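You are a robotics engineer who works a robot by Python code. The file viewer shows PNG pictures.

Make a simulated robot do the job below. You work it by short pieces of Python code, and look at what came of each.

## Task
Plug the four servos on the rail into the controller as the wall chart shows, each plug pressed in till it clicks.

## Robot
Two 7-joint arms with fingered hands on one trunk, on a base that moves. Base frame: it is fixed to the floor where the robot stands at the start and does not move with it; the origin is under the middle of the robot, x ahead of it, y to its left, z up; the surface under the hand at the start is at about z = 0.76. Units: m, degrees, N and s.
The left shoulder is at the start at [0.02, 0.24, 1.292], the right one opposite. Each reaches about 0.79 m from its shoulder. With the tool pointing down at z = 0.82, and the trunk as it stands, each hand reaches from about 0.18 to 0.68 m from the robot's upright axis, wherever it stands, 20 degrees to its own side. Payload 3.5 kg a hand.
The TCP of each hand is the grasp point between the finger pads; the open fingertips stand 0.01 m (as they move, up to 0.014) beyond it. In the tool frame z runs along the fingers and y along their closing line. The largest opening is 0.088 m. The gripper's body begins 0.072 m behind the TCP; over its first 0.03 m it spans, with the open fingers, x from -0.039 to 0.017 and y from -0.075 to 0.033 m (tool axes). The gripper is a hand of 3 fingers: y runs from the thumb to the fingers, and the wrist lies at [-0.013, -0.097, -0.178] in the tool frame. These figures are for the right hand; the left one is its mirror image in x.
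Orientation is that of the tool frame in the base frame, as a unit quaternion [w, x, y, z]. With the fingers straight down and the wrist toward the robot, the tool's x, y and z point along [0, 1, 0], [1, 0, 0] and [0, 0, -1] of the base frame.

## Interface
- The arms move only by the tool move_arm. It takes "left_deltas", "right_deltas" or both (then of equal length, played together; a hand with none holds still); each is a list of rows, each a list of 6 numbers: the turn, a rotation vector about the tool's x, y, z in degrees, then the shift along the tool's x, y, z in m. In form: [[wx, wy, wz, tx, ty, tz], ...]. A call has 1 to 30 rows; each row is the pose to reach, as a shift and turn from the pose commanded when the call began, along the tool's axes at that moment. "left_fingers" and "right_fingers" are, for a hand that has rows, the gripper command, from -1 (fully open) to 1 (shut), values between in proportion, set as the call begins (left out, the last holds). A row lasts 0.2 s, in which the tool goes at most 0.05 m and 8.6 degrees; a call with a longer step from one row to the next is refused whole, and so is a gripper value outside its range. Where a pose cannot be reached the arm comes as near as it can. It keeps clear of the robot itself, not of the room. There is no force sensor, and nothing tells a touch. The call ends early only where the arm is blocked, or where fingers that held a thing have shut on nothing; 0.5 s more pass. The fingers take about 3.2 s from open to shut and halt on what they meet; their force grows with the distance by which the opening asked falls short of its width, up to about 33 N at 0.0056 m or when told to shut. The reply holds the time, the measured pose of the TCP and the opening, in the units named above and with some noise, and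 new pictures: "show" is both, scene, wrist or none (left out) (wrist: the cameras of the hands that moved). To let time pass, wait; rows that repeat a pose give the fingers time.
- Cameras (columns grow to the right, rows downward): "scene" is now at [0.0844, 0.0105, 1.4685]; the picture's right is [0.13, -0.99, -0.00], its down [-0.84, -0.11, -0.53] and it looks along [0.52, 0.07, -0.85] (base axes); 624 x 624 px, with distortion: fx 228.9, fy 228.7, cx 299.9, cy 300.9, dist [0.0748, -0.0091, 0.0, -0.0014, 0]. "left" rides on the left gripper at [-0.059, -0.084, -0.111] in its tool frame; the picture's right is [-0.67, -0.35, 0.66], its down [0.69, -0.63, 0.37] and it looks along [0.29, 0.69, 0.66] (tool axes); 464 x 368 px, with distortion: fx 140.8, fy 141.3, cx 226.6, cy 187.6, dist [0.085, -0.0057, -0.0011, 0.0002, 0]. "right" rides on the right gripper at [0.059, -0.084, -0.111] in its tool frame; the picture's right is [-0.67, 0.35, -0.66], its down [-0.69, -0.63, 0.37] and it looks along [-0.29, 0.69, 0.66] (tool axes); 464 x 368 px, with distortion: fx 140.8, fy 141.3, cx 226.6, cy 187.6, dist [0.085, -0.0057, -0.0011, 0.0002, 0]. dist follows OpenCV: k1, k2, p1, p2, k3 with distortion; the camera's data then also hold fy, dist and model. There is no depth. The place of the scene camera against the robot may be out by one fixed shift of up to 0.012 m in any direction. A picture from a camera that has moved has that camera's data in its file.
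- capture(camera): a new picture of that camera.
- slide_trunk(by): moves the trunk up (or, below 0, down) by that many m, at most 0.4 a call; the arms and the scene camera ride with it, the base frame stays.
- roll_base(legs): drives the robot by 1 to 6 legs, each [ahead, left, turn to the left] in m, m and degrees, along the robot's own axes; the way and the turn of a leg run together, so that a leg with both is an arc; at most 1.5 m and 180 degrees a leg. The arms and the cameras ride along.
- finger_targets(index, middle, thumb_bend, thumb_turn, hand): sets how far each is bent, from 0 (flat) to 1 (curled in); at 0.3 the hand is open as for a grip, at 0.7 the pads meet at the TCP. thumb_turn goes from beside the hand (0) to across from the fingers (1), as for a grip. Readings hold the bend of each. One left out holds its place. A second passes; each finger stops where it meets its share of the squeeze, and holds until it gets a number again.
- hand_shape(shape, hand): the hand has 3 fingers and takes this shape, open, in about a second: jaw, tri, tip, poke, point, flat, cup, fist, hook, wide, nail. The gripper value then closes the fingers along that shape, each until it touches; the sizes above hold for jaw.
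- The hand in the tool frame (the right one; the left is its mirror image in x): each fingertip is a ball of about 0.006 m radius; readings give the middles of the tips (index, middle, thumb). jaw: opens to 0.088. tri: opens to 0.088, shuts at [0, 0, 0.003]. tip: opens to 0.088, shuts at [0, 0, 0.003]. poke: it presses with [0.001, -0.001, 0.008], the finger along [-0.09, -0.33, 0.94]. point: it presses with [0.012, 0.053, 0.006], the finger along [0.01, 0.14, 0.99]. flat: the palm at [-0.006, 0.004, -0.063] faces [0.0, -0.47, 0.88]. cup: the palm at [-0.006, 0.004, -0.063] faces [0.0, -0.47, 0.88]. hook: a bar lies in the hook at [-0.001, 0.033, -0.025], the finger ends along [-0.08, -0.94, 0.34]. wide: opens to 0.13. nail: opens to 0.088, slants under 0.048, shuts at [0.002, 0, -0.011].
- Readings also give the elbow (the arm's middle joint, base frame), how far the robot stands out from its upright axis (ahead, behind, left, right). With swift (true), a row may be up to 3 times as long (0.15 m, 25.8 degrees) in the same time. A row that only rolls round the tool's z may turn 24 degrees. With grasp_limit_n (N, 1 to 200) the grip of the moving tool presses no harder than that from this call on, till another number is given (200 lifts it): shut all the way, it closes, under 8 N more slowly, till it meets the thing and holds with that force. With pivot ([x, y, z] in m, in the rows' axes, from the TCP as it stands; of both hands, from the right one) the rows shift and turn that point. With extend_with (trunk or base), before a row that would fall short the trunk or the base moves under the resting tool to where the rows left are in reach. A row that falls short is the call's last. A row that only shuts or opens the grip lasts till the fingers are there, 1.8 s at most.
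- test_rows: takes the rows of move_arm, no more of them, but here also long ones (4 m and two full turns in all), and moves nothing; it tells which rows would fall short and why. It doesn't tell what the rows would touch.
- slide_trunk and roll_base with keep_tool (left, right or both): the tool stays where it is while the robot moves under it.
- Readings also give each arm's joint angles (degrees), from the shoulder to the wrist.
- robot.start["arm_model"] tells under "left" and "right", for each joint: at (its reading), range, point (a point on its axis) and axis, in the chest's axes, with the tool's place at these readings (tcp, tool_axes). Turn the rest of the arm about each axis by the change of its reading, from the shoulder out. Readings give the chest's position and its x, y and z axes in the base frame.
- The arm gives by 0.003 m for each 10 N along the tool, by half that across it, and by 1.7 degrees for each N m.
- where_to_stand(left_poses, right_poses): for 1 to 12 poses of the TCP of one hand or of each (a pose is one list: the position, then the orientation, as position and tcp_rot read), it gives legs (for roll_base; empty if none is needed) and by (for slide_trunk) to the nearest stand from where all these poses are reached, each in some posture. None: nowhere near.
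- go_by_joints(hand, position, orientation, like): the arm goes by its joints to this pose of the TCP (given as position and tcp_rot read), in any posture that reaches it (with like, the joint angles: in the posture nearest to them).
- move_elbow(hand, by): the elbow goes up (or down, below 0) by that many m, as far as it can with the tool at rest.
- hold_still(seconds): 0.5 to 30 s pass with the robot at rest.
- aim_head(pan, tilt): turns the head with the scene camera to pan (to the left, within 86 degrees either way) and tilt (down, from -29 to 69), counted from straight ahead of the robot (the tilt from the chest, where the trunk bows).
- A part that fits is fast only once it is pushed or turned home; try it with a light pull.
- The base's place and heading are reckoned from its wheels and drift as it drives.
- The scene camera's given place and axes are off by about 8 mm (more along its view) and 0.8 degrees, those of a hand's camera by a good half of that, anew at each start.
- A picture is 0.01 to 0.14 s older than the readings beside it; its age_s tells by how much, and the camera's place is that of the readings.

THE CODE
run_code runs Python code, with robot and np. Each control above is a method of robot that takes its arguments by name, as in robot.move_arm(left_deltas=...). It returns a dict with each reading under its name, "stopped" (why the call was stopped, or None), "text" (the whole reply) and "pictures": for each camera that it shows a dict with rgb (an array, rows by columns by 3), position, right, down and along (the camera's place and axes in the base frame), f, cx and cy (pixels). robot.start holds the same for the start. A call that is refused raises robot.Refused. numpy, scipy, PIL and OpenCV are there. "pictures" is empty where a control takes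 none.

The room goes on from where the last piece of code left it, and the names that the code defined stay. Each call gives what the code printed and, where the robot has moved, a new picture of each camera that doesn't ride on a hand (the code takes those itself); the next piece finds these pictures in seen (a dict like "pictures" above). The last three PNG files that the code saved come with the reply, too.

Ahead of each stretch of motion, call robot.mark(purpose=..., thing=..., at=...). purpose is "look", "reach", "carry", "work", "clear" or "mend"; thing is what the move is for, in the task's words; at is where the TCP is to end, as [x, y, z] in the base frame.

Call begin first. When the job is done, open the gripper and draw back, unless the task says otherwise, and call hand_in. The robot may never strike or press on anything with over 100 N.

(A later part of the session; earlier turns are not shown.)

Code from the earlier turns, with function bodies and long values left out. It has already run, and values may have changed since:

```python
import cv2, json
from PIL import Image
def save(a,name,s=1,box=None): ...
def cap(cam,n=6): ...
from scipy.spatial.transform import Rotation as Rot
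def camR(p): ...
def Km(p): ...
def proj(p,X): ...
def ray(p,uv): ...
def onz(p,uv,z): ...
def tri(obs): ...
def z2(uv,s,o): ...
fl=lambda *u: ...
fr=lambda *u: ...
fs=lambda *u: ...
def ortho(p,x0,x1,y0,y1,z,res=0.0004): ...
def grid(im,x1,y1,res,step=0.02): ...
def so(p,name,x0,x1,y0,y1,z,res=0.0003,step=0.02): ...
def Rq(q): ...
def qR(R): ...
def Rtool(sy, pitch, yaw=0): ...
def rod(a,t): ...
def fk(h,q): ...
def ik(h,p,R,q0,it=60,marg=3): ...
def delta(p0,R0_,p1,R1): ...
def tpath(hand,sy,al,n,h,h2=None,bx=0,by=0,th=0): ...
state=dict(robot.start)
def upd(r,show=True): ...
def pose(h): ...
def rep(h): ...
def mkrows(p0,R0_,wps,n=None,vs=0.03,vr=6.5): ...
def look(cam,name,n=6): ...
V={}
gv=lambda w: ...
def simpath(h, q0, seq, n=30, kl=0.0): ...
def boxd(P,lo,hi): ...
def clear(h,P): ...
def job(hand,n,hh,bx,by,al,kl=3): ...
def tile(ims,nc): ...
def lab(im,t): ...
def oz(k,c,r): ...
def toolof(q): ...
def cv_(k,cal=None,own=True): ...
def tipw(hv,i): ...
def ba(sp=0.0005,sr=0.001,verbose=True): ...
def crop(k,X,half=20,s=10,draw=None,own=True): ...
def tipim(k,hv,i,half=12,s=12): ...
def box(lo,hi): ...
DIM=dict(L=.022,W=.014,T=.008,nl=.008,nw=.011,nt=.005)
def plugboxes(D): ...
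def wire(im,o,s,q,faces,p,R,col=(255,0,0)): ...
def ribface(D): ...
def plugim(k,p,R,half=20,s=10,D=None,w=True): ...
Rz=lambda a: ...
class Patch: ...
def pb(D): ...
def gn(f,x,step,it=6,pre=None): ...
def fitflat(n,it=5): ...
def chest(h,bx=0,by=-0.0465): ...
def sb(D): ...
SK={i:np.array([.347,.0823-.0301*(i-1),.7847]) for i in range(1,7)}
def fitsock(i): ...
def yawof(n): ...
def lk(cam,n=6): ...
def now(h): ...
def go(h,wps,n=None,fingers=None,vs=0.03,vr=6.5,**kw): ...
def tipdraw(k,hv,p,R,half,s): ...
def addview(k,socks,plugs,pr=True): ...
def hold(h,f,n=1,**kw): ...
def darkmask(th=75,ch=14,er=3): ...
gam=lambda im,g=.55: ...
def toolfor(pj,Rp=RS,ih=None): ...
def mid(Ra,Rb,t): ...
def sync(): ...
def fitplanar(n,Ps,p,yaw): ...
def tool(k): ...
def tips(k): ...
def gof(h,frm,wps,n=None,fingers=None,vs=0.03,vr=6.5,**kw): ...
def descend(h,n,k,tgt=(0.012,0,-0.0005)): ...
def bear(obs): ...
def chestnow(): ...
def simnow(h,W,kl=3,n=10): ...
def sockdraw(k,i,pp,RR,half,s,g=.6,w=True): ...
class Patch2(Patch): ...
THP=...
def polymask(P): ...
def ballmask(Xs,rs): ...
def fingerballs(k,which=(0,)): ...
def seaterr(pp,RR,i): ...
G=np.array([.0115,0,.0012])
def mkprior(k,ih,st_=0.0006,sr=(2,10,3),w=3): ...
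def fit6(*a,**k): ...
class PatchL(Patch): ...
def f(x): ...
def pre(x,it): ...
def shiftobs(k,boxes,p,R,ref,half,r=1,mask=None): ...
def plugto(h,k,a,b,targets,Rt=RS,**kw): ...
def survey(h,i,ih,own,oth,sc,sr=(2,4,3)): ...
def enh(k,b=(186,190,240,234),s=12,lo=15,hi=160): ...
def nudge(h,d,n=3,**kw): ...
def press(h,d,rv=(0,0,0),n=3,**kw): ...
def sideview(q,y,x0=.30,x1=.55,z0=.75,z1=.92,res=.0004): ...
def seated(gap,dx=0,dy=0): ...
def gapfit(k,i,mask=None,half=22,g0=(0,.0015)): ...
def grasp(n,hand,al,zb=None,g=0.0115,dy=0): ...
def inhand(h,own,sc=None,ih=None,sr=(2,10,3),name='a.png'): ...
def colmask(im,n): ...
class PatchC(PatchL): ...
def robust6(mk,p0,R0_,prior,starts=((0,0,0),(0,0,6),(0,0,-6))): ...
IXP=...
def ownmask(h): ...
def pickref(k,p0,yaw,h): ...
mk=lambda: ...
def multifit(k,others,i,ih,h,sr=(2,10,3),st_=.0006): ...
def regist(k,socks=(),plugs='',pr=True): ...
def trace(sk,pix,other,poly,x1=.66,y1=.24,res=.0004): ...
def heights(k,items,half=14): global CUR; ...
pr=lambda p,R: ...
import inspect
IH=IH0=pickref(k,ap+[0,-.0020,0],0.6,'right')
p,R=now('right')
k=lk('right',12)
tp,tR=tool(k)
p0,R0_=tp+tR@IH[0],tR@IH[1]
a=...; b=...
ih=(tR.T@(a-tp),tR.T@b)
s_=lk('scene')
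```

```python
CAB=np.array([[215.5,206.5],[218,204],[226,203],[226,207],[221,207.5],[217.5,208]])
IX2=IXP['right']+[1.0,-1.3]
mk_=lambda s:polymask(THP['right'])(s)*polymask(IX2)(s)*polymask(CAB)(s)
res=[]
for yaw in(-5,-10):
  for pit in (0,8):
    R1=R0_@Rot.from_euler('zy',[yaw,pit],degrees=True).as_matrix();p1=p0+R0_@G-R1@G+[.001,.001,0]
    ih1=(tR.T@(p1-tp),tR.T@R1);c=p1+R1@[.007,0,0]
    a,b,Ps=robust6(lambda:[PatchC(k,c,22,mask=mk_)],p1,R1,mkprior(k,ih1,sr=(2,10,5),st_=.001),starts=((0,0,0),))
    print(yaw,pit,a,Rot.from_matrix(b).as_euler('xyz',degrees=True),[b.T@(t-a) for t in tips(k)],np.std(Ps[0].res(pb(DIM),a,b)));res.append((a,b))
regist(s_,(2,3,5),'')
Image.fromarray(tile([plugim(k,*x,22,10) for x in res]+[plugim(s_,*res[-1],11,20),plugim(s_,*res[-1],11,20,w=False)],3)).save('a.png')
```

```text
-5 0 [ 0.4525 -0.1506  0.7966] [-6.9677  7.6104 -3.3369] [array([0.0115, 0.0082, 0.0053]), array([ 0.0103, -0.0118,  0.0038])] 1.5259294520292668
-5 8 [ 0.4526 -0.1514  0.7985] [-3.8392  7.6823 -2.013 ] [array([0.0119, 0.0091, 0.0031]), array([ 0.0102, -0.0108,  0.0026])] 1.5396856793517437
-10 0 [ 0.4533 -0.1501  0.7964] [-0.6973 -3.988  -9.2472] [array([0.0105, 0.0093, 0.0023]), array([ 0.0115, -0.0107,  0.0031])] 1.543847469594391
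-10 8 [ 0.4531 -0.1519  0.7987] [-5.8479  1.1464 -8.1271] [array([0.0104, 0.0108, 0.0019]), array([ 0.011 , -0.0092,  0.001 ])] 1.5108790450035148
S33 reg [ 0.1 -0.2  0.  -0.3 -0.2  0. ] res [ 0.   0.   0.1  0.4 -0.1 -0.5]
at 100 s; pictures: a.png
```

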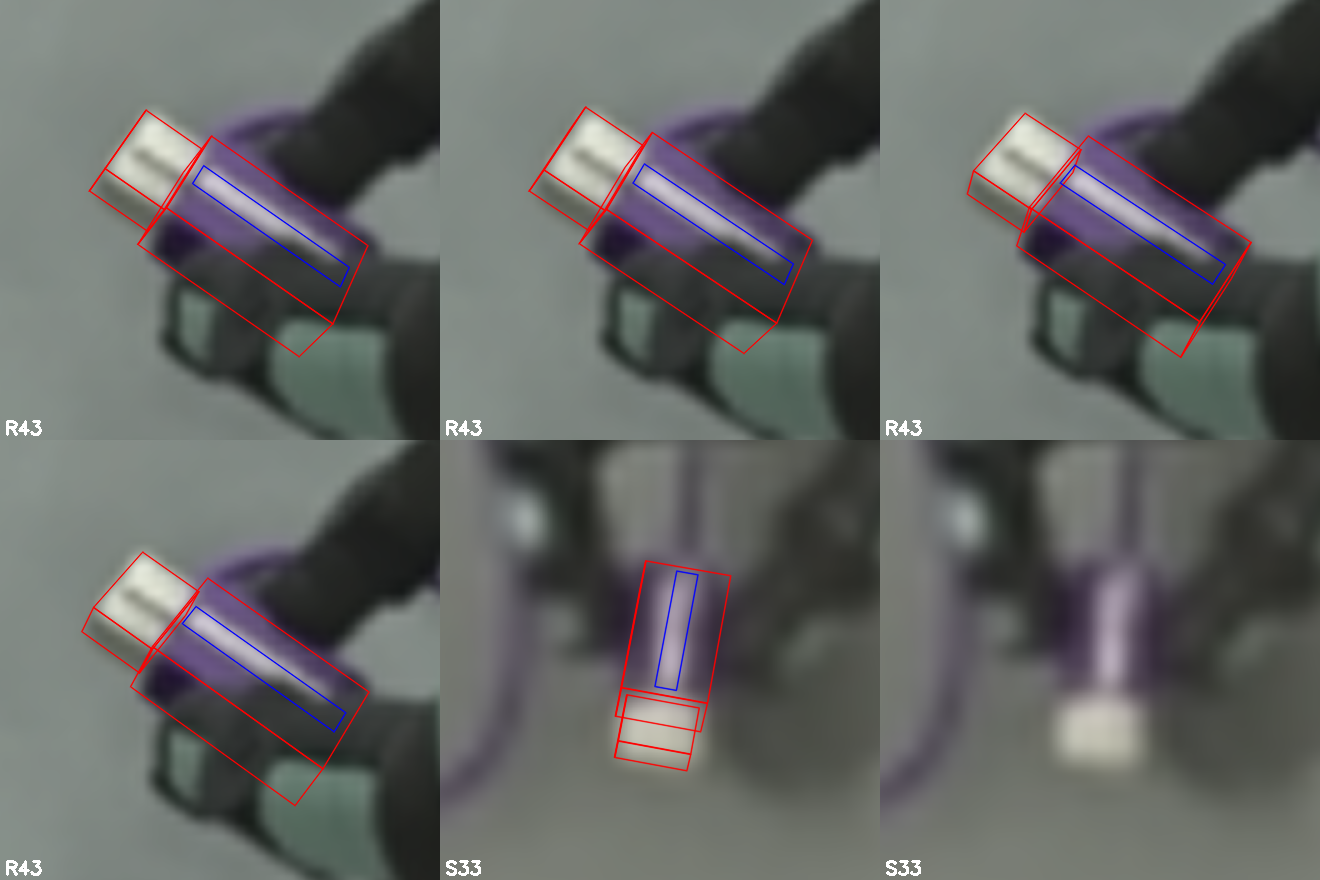

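```python
res2=[]
for (a,b) in res[1:]:
    ih1=(tR.T@(a-tp),tR.T@b);c=a+b@[.007,0,0]
    a,b,Ps=robust6(lambda:[PatchC(k,c,22,mask=mk_),PatchC(s_,c,9,mask=fingerballs(k,(0,2)),sp=3)],a,b,mkprior(k,ih1,sr=(3,10,6),st_=.001),starts=((0,0,0),(0,5,4)))
    print(a,Rot.from_matrix(b).as_euler('xyz',degrees=True),[b.T@(t-a) for t in tips(k)]);res2.append((a,b))
Image.fromarray(tile([plugim(k,*x,22,10) for x in res2]+[plugim(s_,*x,11,20) for x in res2],3)).save('a.png')
```

```text
[ 0.4529 -0.1522  0.7986] [-10.362    5.894   -5.4842] [array([0.011 , 0.0102, 0.0037]), array([ 0.0105, -0.0096,  0.0012])]
[ 0.453  -0.1521  0.7989] [-6.8958  1.9942 -5.9995] [array([0.0109, 0.0105, 0.002 ]), array([ 0.0107, -0.0094,  0.0007])]
[ 0.4531 -0.1521  0.7983] [-11.0623   2.9773  -7.3534] [array([0.0105, 0.0105, 0.0036]), array([ 0.0108, -0.0094,  0.0009])]
at 100 s; pictures: a.png
```

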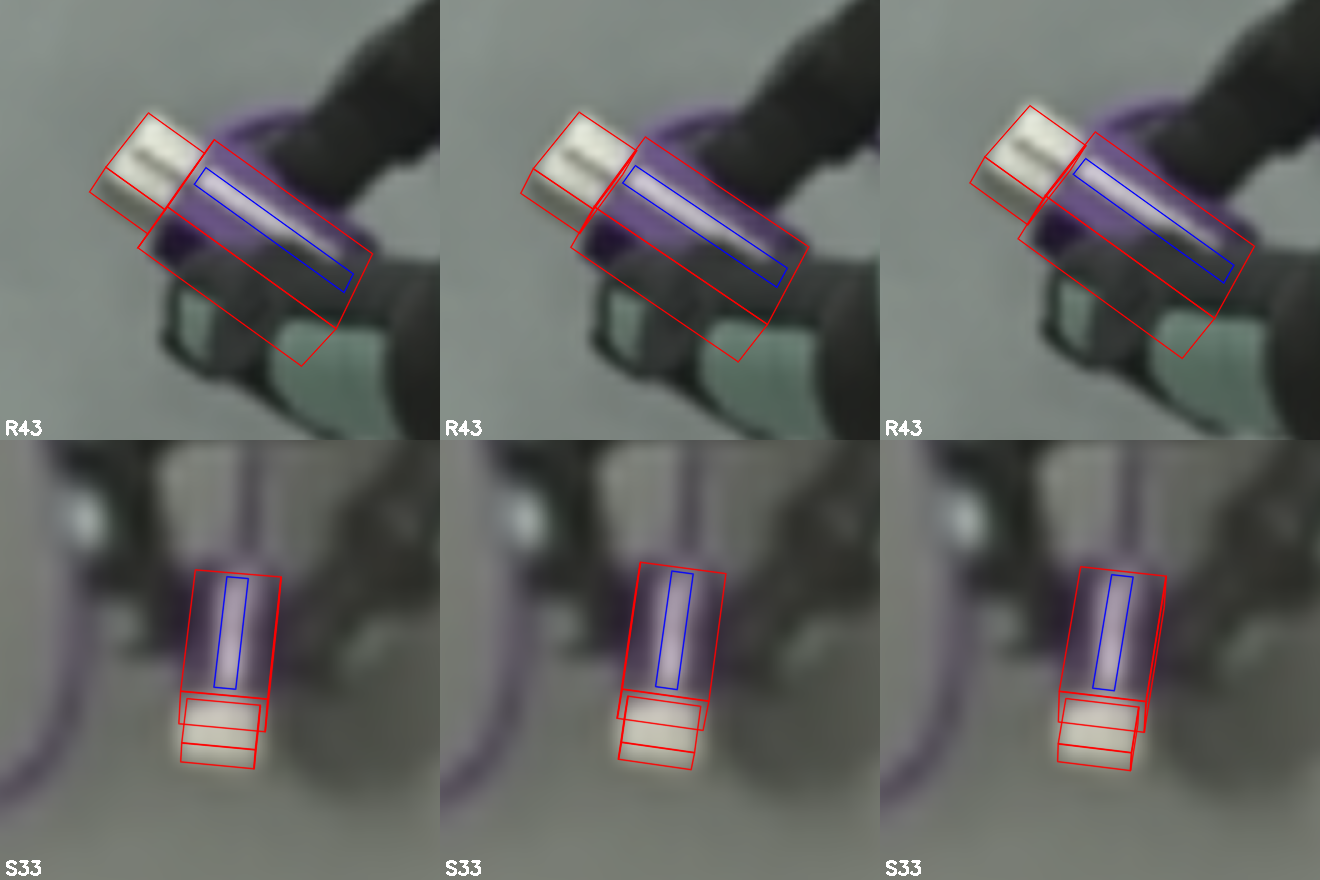

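```python
a=np.array([.453,-.1521,.7987]);b=Rot.from_euler('xyz',[-6,4,-5.5],degrees=True).as_matrix()
IH=(tR.T@(a-tp),tR.T@b);print(IH[0],Rot.from_matrix(IH[1]).as_euler('xyz',degrees=True))
p,R=now('right');pe,Re=toolfor(SK[2]+[0,0,.017]);print(pe,Re)
W=[(np.array([.478,-.115,.855]),mid(R,Re,.12)),(np.array([.485,-.04,.885]),mid(R,Re,.3)),(np.array([.465,.025,.895]),mid(R,Re,.5)),(np.array([.405,.048,.885]),mid(R,Re,.78)),(pe+[.006,-.001,.035],Re),(pe,Re)]
rows=mkrows(p,R,W,None,.03,6.5);print(len(rows))
print(robot.test_rows(right_deltas=[list(map(float,delta(p,R,*w))) for w in W+[toolfor(SK[2]+[0,0,-.012])]])['text'])
for kl in(1,3,10):
    S_=simnow('right',W+[toolfor(SK[2]+[0,0,-.012])],kl)
    print(kl)
    for x in S_: print(x[0] if np.ndim(x[0])==0 else np.round(x[0],0),np.round(x[1],4),x[2][3])
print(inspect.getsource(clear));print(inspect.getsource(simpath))
```

```text
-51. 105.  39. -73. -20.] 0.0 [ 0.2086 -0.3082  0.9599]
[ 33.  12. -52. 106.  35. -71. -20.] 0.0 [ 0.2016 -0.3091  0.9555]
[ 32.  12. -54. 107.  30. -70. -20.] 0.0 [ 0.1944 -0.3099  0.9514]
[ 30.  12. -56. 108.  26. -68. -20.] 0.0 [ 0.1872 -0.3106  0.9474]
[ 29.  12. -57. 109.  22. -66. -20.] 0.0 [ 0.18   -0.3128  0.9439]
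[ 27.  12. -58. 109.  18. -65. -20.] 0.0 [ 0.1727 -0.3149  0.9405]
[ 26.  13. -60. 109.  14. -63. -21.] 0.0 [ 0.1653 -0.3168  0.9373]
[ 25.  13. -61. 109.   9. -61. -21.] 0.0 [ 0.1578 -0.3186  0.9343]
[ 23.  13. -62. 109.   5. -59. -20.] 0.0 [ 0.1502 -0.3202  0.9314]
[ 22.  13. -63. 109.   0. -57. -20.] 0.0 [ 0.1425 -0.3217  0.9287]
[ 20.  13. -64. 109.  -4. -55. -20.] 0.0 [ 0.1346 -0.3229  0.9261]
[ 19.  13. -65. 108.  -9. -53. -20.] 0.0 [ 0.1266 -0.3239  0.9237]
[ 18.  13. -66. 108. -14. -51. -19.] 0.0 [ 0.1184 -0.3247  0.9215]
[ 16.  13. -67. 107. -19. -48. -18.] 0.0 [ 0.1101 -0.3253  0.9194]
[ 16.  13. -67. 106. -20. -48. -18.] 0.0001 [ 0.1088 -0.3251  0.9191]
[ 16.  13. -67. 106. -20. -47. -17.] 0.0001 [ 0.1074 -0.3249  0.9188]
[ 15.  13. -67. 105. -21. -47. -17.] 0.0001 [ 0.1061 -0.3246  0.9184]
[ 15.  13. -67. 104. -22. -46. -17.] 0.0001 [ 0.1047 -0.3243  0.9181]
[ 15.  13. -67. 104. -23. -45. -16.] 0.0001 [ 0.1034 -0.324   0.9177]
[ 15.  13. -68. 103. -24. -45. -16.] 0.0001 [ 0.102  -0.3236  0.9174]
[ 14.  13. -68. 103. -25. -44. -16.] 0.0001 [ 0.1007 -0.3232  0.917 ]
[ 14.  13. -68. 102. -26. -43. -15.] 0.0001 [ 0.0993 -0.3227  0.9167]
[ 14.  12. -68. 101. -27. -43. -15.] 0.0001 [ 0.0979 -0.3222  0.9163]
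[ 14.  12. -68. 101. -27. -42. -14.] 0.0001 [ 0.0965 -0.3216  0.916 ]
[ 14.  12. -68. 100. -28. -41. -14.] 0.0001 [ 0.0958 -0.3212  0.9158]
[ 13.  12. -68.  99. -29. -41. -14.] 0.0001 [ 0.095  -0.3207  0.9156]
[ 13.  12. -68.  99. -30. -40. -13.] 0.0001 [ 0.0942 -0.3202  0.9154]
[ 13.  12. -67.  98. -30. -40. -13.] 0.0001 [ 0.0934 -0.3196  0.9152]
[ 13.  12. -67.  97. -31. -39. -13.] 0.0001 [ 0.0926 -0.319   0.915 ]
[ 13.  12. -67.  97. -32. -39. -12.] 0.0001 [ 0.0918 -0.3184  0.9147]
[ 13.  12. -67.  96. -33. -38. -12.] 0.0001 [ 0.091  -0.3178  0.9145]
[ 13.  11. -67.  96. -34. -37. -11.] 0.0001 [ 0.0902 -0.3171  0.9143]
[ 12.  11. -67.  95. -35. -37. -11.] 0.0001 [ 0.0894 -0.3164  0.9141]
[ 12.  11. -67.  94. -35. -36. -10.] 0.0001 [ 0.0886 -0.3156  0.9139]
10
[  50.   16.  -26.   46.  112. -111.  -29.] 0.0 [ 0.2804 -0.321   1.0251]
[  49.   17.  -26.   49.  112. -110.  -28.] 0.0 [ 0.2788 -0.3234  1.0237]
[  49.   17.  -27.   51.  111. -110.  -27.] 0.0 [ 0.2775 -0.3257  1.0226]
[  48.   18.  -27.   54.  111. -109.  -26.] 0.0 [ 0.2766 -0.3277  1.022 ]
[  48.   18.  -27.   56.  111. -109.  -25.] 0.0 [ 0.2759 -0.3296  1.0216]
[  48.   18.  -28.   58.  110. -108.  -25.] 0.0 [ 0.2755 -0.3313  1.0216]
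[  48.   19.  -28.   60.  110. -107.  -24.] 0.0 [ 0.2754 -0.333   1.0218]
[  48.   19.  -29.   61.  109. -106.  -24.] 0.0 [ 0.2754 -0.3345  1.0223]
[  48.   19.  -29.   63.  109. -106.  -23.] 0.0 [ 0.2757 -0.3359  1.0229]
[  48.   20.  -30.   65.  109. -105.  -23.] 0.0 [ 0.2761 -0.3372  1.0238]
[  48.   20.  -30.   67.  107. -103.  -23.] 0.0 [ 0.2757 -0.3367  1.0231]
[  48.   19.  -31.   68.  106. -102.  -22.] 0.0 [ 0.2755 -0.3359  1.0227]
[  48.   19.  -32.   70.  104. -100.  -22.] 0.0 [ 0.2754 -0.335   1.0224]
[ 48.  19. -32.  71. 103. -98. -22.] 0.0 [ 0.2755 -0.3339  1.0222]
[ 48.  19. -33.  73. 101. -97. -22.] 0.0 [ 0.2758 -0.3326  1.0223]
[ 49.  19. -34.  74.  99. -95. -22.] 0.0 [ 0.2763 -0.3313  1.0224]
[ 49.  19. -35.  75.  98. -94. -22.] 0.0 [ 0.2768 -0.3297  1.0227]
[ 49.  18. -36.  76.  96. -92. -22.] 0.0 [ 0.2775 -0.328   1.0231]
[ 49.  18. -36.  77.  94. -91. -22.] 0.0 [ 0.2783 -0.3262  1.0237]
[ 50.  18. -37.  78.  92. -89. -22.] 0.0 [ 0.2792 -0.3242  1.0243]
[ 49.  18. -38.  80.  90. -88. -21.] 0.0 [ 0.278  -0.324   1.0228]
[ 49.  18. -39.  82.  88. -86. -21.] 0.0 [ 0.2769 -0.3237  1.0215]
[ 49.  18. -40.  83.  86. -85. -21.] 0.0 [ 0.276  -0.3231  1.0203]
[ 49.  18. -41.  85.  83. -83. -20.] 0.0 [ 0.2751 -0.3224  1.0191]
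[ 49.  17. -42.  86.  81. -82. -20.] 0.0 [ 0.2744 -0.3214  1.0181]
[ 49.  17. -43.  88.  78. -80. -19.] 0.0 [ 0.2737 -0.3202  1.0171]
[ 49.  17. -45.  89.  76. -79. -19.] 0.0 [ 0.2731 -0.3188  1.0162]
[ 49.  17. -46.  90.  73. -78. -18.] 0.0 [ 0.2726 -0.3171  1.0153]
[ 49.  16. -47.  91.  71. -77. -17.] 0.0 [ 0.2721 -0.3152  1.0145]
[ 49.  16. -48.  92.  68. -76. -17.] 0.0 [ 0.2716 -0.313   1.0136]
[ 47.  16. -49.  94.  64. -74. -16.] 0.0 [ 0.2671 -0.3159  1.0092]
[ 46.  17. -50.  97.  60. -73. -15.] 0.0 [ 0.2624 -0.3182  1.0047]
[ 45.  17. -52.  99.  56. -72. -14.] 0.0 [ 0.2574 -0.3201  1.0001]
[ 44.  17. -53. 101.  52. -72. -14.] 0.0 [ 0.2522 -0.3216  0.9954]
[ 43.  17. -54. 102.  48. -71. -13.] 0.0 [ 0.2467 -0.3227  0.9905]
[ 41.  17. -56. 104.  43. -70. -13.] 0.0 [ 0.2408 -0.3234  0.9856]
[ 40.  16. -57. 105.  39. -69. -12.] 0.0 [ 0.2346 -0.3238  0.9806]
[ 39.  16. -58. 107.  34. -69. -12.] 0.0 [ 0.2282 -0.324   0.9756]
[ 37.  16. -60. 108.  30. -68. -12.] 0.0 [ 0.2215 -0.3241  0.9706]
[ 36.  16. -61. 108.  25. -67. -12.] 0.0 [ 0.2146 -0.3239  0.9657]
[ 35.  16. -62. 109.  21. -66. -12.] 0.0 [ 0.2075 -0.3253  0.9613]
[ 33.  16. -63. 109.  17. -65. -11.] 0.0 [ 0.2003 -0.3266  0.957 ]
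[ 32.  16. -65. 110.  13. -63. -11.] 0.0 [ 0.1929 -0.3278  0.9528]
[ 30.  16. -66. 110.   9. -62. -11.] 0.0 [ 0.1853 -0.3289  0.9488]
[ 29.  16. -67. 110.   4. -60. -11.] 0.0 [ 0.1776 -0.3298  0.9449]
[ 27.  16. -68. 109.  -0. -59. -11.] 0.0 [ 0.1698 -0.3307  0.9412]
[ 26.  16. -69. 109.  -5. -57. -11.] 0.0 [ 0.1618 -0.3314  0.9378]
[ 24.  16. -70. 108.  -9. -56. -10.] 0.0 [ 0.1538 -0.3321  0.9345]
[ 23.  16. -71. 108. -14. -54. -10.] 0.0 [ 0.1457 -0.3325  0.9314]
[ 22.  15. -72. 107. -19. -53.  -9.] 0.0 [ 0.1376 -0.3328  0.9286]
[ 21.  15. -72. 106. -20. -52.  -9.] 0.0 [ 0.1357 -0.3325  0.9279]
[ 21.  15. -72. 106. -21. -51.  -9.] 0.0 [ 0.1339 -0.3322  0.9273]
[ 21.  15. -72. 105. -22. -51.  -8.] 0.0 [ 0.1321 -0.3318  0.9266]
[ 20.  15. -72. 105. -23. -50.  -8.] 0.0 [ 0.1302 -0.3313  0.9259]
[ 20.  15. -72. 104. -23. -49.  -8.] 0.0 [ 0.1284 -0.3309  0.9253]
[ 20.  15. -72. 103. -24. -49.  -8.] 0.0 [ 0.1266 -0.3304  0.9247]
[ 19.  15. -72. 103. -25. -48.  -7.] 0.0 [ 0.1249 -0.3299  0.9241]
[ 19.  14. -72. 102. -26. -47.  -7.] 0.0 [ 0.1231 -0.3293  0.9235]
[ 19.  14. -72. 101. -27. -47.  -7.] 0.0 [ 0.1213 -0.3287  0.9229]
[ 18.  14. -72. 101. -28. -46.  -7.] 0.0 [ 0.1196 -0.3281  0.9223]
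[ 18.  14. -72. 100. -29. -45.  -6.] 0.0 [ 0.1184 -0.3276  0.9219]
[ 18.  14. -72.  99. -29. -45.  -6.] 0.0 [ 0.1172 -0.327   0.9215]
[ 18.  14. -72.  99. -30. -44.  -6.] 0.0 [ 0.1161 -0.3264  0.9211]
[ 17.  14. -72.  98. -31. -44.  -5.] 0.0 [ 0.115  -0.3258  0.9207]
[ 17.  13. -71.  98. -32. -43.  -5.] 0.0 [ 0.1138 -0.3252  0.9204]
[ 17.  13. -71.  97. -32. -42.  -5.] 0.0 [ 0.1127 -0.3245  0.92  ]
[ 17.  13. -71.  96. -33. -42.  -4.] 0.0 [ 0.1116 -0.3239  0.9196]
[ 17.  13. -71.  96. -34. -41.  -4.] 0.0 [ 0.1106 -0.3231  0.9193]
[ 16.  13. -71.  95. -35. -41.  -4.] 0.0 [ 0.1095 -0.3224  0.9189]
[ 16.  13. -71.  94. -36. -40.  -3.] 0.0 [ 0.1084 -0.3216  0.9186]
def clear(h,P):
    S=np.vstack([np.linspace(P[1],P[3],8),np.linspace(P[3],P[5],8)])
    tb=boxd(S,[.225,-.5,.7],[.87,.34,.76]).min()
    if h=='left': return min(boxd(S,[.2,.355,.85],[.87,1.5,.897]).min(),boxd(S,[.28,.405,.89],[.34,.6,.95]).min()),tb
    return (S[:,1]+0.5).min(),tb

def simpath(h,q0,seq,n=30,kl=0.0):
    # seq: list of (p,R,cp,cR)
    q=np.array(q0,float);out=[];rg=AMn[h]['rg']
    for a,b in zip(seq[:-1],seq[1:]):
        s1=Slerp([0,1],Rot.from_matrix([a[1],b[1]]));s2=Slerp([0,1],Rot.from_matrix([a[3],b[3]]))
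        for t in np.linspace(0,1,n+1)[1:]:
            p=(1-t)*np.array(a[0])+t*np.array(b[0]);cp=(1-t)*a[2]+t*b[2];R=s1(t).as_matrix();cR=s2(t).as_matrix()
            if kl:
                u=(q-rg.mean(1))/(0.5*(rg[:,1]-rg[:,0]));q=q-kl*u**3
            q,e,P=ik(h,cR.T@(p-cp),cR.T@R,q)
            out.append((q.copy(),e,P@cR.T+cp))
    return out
at 100 s; pictures: scene
```

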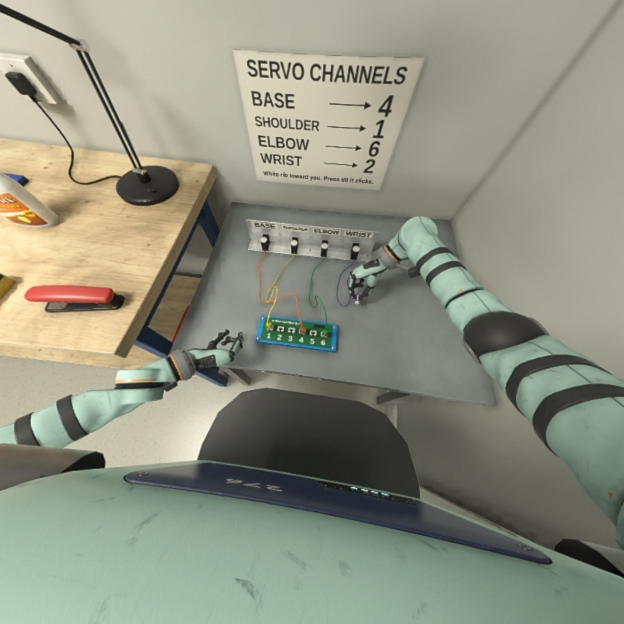

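```python
print(IH[0],Rot.from_matrix(IH[1]).as_euler('xyz',degrees=True));print(pe,Re,len(rows))
print(robot.test_rows(right_deltas=[list(map(float,delta(p,R,*w))) for w in W+[toolfor(SK[2]+[0,0,-.012])]])['text'][:600])
T=np.array(state['right_fingertips'])
for w in W+[toolfor(SK[2])]:
    print('tcp',w[0],'idx',w[0]+w[1]@T[0],'thumb',w[0]+w[1]@T[2],'palm',w[0]+w[1]@[-.01,-.02,-.08],'cam',w[0]+w[1]@[.059,-.084,-.111],'wrist',w[0]+w[1]@[-.013,-.097,-.178])
e=lk('left');Image.fromarray(cv2.resize(V[e]['rgb'],None,fx=2.5,fy=2.5,interpolation=cv2.INTER_CUBIC)).save('a.png')
Image.fromarray(cv2.resize(V[k]['rgb'],None,fx=2.5,fy=2.5,interpolation=cv2.INTER_CUBIC)).save('b.png')
```

```text
[ 0.0112 -0.0001  0.0089] [ 176.7118   20.9479 -174.6043]
[0.3433 0.0534 0.8149] [[-0.35   -0.0907  0.9324]
 [-0.1143  0.992   0.0536]
 [-0.9298 -0.0878 -0.3575]] 18
every row is in reach
right fingertips at the last pose, as now bent (base frame): [[0.345, 0.064, 0.785], [0.299, 0.05, 0.812], [0.346, 0.044, 0.784]]
tcp [ 0.478 -0.115  0.855] idx [ 0.4765 -0.1055  0.852 ] thumb [ 0.4744 -0.1255  0.8527] palm [ 0.507  -0.1342  0.9304] cam [ 0.448  -0.1985  0.9774] wrist [ 0.534  -0.2103  1.0254]
tcp [ 0.485 -0.04   0.885] idx [ 0.4841 -0.0306  0.8817] thumb [ 0.4825 -0.0505  0.8818] palm [ 0.4913 -0.0588  0.9657] cam [ 0.4229 -0.1249  0.9936] wrist [ 0.4915 -0.1347  1.0646]
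tcp [0.465 0.025 0.895] idx [0.465  0.0344 0.8915] thumb [0.464  0.0144 0.8912] palm [0.4455 0.0059 0.9734] cam [ 0.3738 -0.0624  0.9781] wrist [ 0.4161 -0.0706  1.0674]
tcp [0.405 0.048 0.885] idx [0.4061 0.0575 0.8818] thumb [0.4063 0.0374 0.8812] palm [0.3535 0.0272 0.9468] cam [ 0.2902 -0.0441  0.9196] wrist [ 0.2887 -0.0515  1.0185]
tcp [0.3493 0.0524 0.8499] idx [0.3511 0.0619 0.8472] thumb [0.3521 0.0419 0.8469] palm [0.28   0.0294 0.8895] cam [ 0.2327 -0.0437  0.8421] wrist [ 0.1966 -0.0519  0.9341]
tcp [0.3433 0.0534 0.8149] idx [0.3451 0.0629 0.8122] thumb [0.3461 0.0429 0.8119] palm [0.274  0.0304 0.8545] cam [ 0.2267 -0.0427  0.8071] wrist [ 0.1906 -0.0509  0.8991]
tcp [0.3433 0.0534 0.7979] idx [0.3451 0.0629 0.7952] thumb [0.3461 0.0429 0.7949] palm [0.274  0.0304 0.8375] cam [ 0.2267 -0.0427  0.7901] wrist [ 0.1906 -0.0509  0.8821]
at 100 s; pictures: scene, a.png, b.png
```

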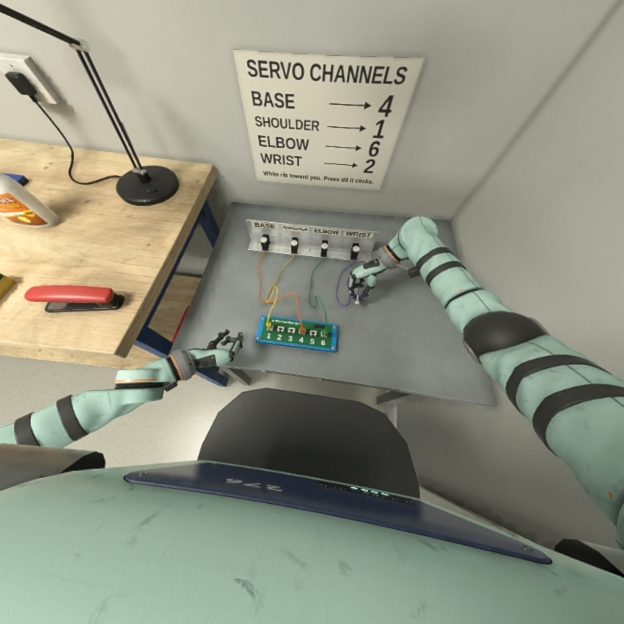

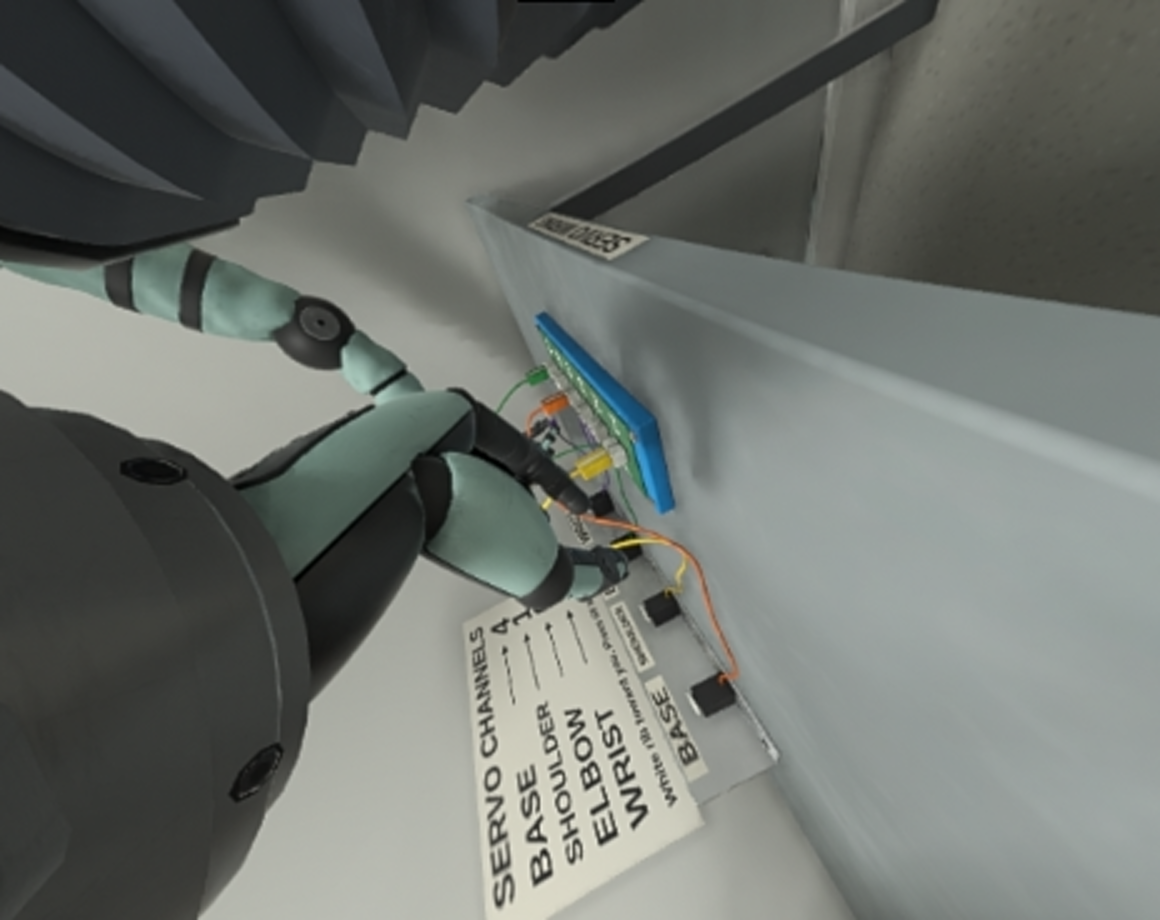

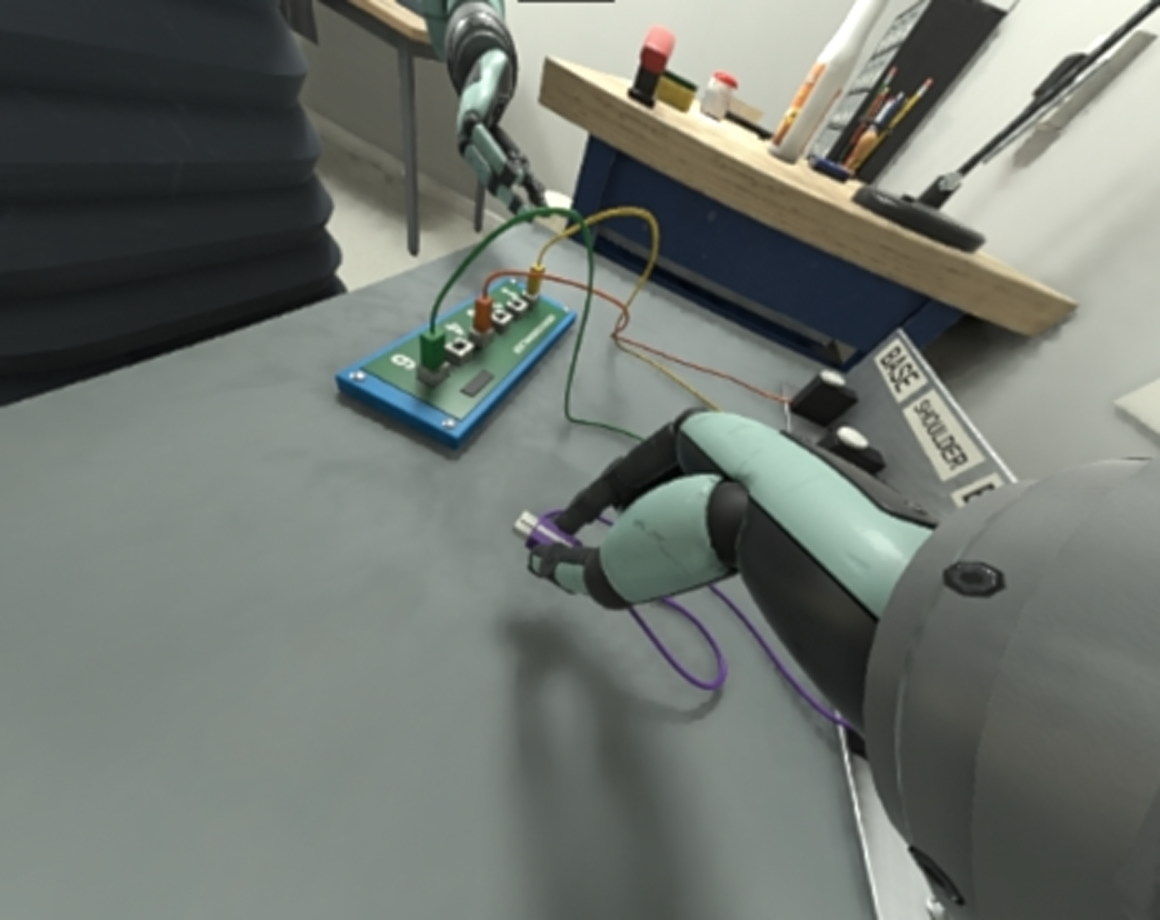

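```python
robot.mark(purpose='carry',thing='WRIST servo plug',at=pe.tolist())
r=go('right',W,n=26);print(r['stopped'])
k=lk('right',12);e=lk('left',12);s_=lk('scene')
Image.fromarray(tile([enh('R43'),enh(k)],2)).save('b.png')
Image.fromarray(np.hstack([cv2.resize(V[v]['rgb'][60:300,100:340],None,fx=3,fy=3,interpolation=cv2.INTER_CUBIC) for v in (k,e)])).save('a.png')
Image.fromarray(cv2.resize(V[s_]['rgb'][200:380,220:440],None,fx=5,fy=5,interpolation=cv2.INTER_CUBIC)).save('c.png')
```

```text
right 26 rows; at [0.3445 0.0538 0.8169] err mm [1.237  0.4002 2.0415] deg [0.206  0.1598 0.0339]
right position=[0.345, 0.0539, 0.8173] tcp_rot=[0.566, -0.061, 0.822, -0.009] finger_gap=0.0068 bend=[0.66, 1.0, 0.67, 1.0] fingertips=[[0.0007, 0.0092, 0.0026], [-0.0068, -0.0019, -0.05], [0.0024, -0.0103, 0.0035]] joint angles=[13.7, 12.5, -67.2, 101.3, -26.3, -42.2, -15.3] elbow=[0.0961, -0.3208, 0.9144] chest [-0.0075, -0.045, 1.2115] t 106.4
None
at 106 s; pictures: scene, b.png, a.png, c.png
```

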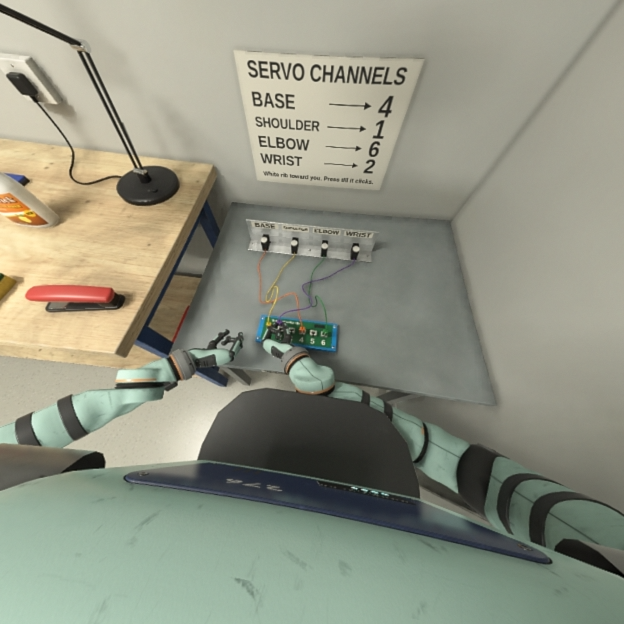

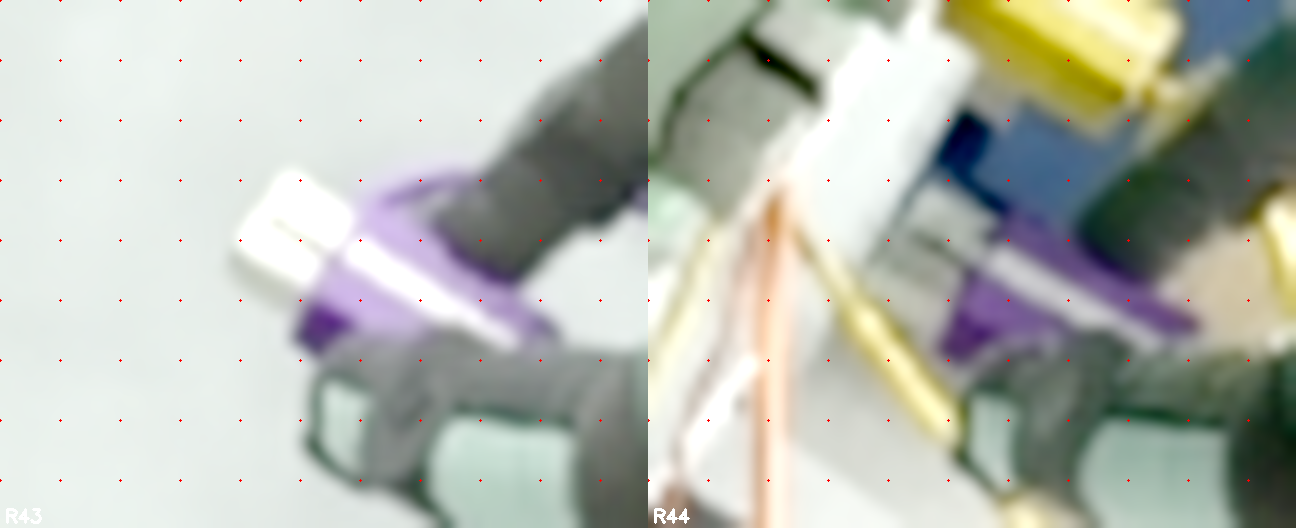

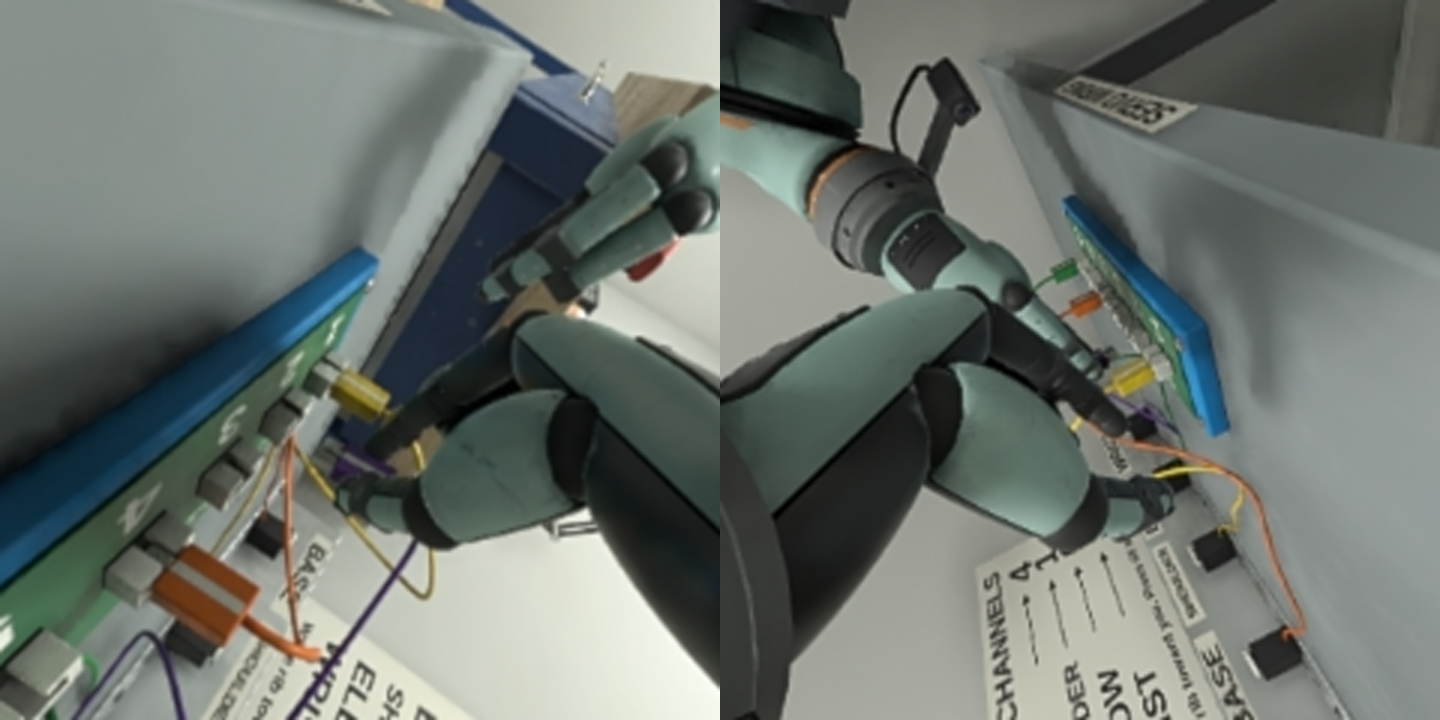

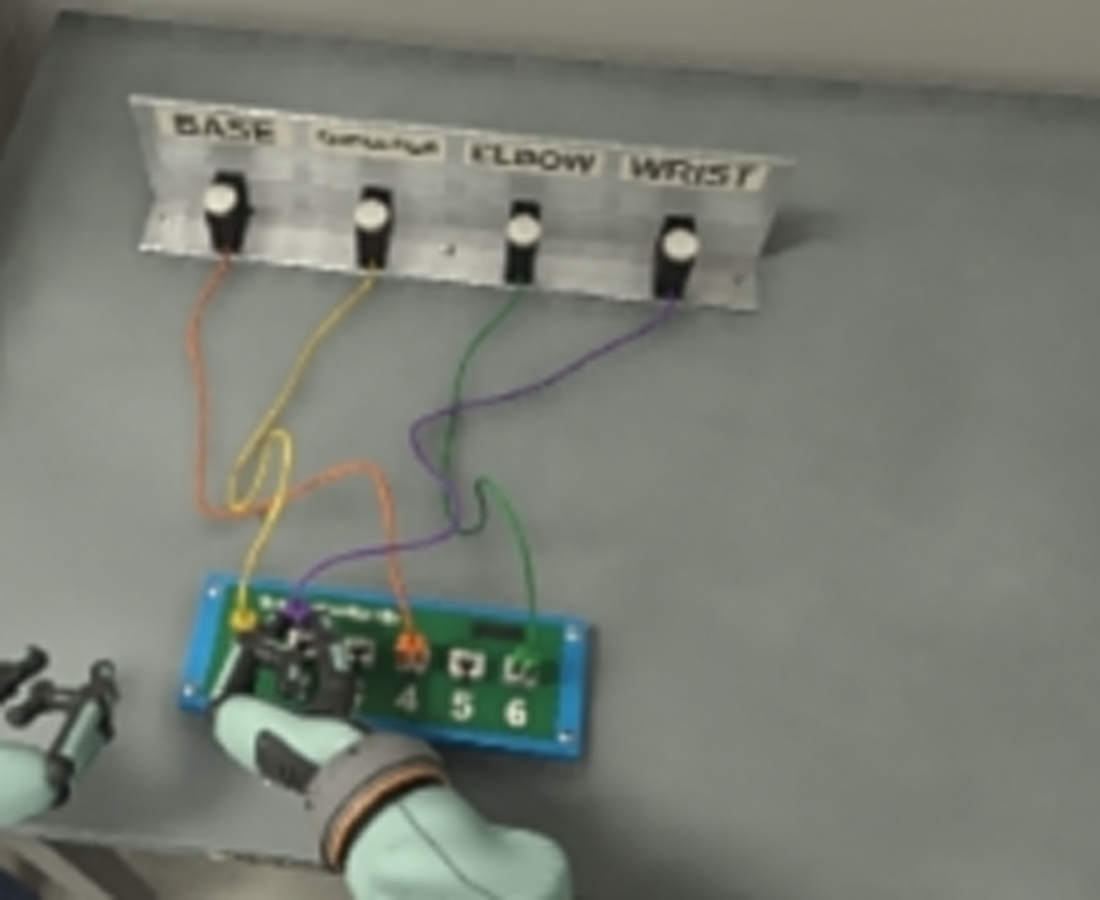

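```python
IXP0=IXP['right'].copy();IXP['right']=IXP0+[1.2,-1.3]
THP0=THP['right'].copy();THP['right']=THP0+[.5,-.3]
k,a,b=survey('right',2,IH,((2,3),''),((2,3),''),((5,),''),sr=(4,8,5))
```

```text
R45 reg [ 0.5 -0.5  0.2  0.4 -0.1 -0.3] res [ 0.7  1.  -0.6 -0.6]
S35 reg [ 0.1 -0.1  0.  -0.1 -0.2 -0.1] res [ 0. -0.]
L43 reg [-0.7 -0.1 -1.8  0.5  0.4 -0.5] res [ 0.2  0.6 -0.1 -1.5]
unchanged grip: nose tip mm [ 1.73 -0.1  11.27] junction [ 1.75 -0.13 19.27] rot [0.2 0.2 0. ]
1 nose tip mm [ 0.49 -3.24 10.94] junction [ 0.92 -2.12 18.85] rot [-8.   3.2  1.3]
2 nose tip mm [ 4.27 -1.23 10.76] junction [ 3.64 -0.67 18.71] rot [-4.  -4.6 -0.6]
3 nose tip mm [ 2.61 -1.65 10.86] junction [ 2.85 -0.63 18.79] rot [-7.3  1.9  2.6]
at 106 s; pictures: a.png
```

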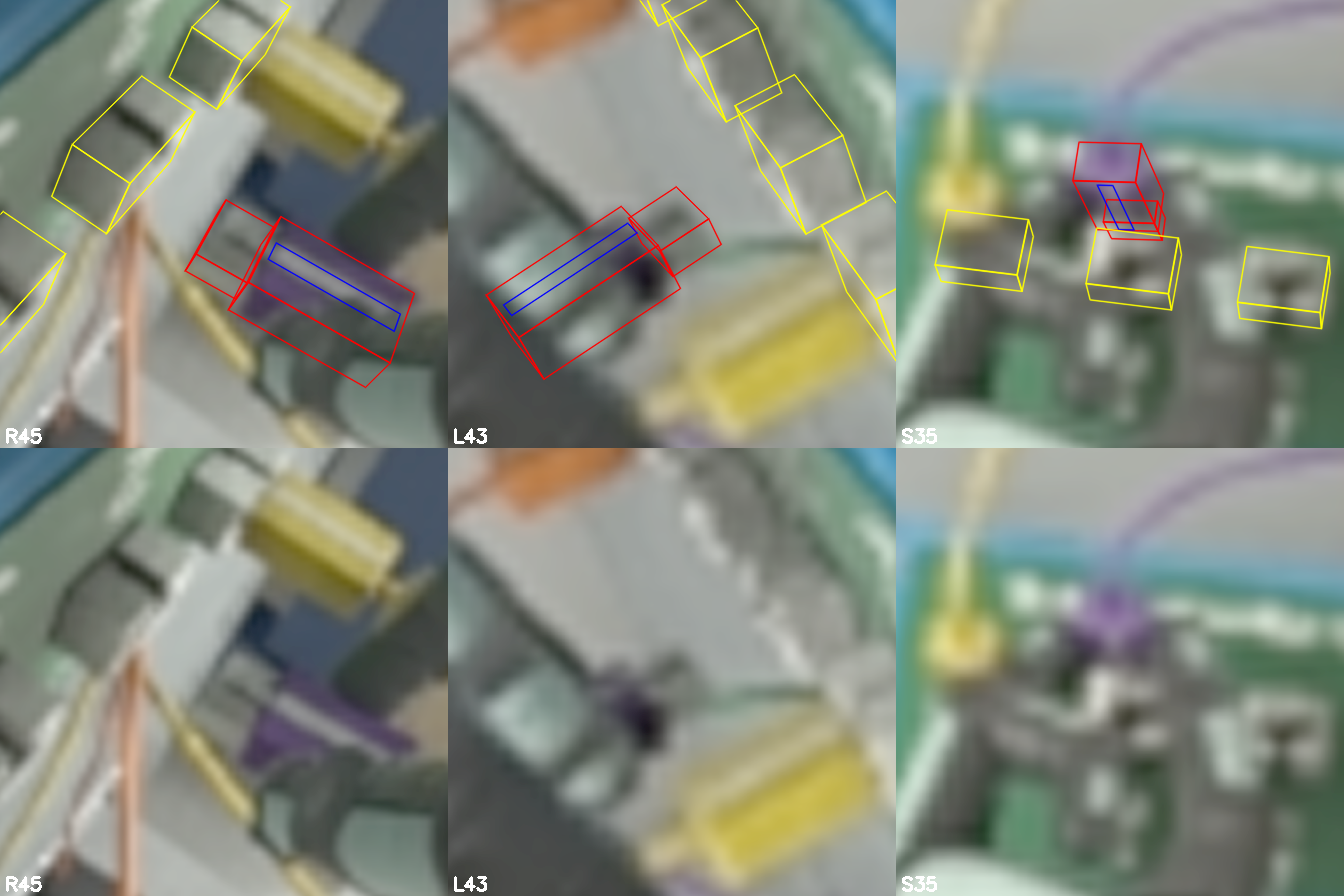

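```python
e=lk('left',30);regist(e,(2,3),'')
print(cv_(e)['position'],cv_('L41')['position'],cv_(k)['position'])
def big(v,c,half,s,lo=None,hi=None):
    x0,y0=int(c[0])-half,int(c[1])-half;A=V[v]['rgb'][y0:y0+2*half,x0:x0+2*half].astype(np.float32)
    A=cv2.resize(A,None,fx=s,fy=s,interpolation=cv2.INTER_LANCZOS4);lo=A.min() if lo is None else lo;hi=A.max() if hi is None else hi
    return (np.clip((A-lo)/(hi-lo),0,1)*255).astype(np.uint8),np.array([x0,y0])
def ov(v,a,b,half,s,lo,hi,w=True,c=None,src=None):
    q=cv_(v);c=proj(q,[SK[2]+[0,0,.012]])[0] if c is None else c;im,o=big(src or v,c,half,s,lo,hi)
    if w:
        for nm,F in plugboxes(DIM)[:2]: wire(im,o,s,q,F,a,b)
    return lab(im,src or v)
Image.fromarray(tile([ov(e,a,b,14,20,20,140,0,src='L41'),ov(e,a,b,14,20,20,140,0),ov(e,a,b,14,20,20,140),ov('S35',a,b,14,20,0,220)],2)).save('a.png')
print(V[e]['rgb'].dtype)
```

```text
L44 reg [-0.1 -0.2 -1.8  0.5  0.3  0.1] res [-0.6 -1.1  1.2  0.8]
[0.1852 0.2595 0.8171] [0.1857 0.2594 0.8192] [ 0.2239 -0.0463  0.8069]
uint8
at 106 s; pictures: a.png
```

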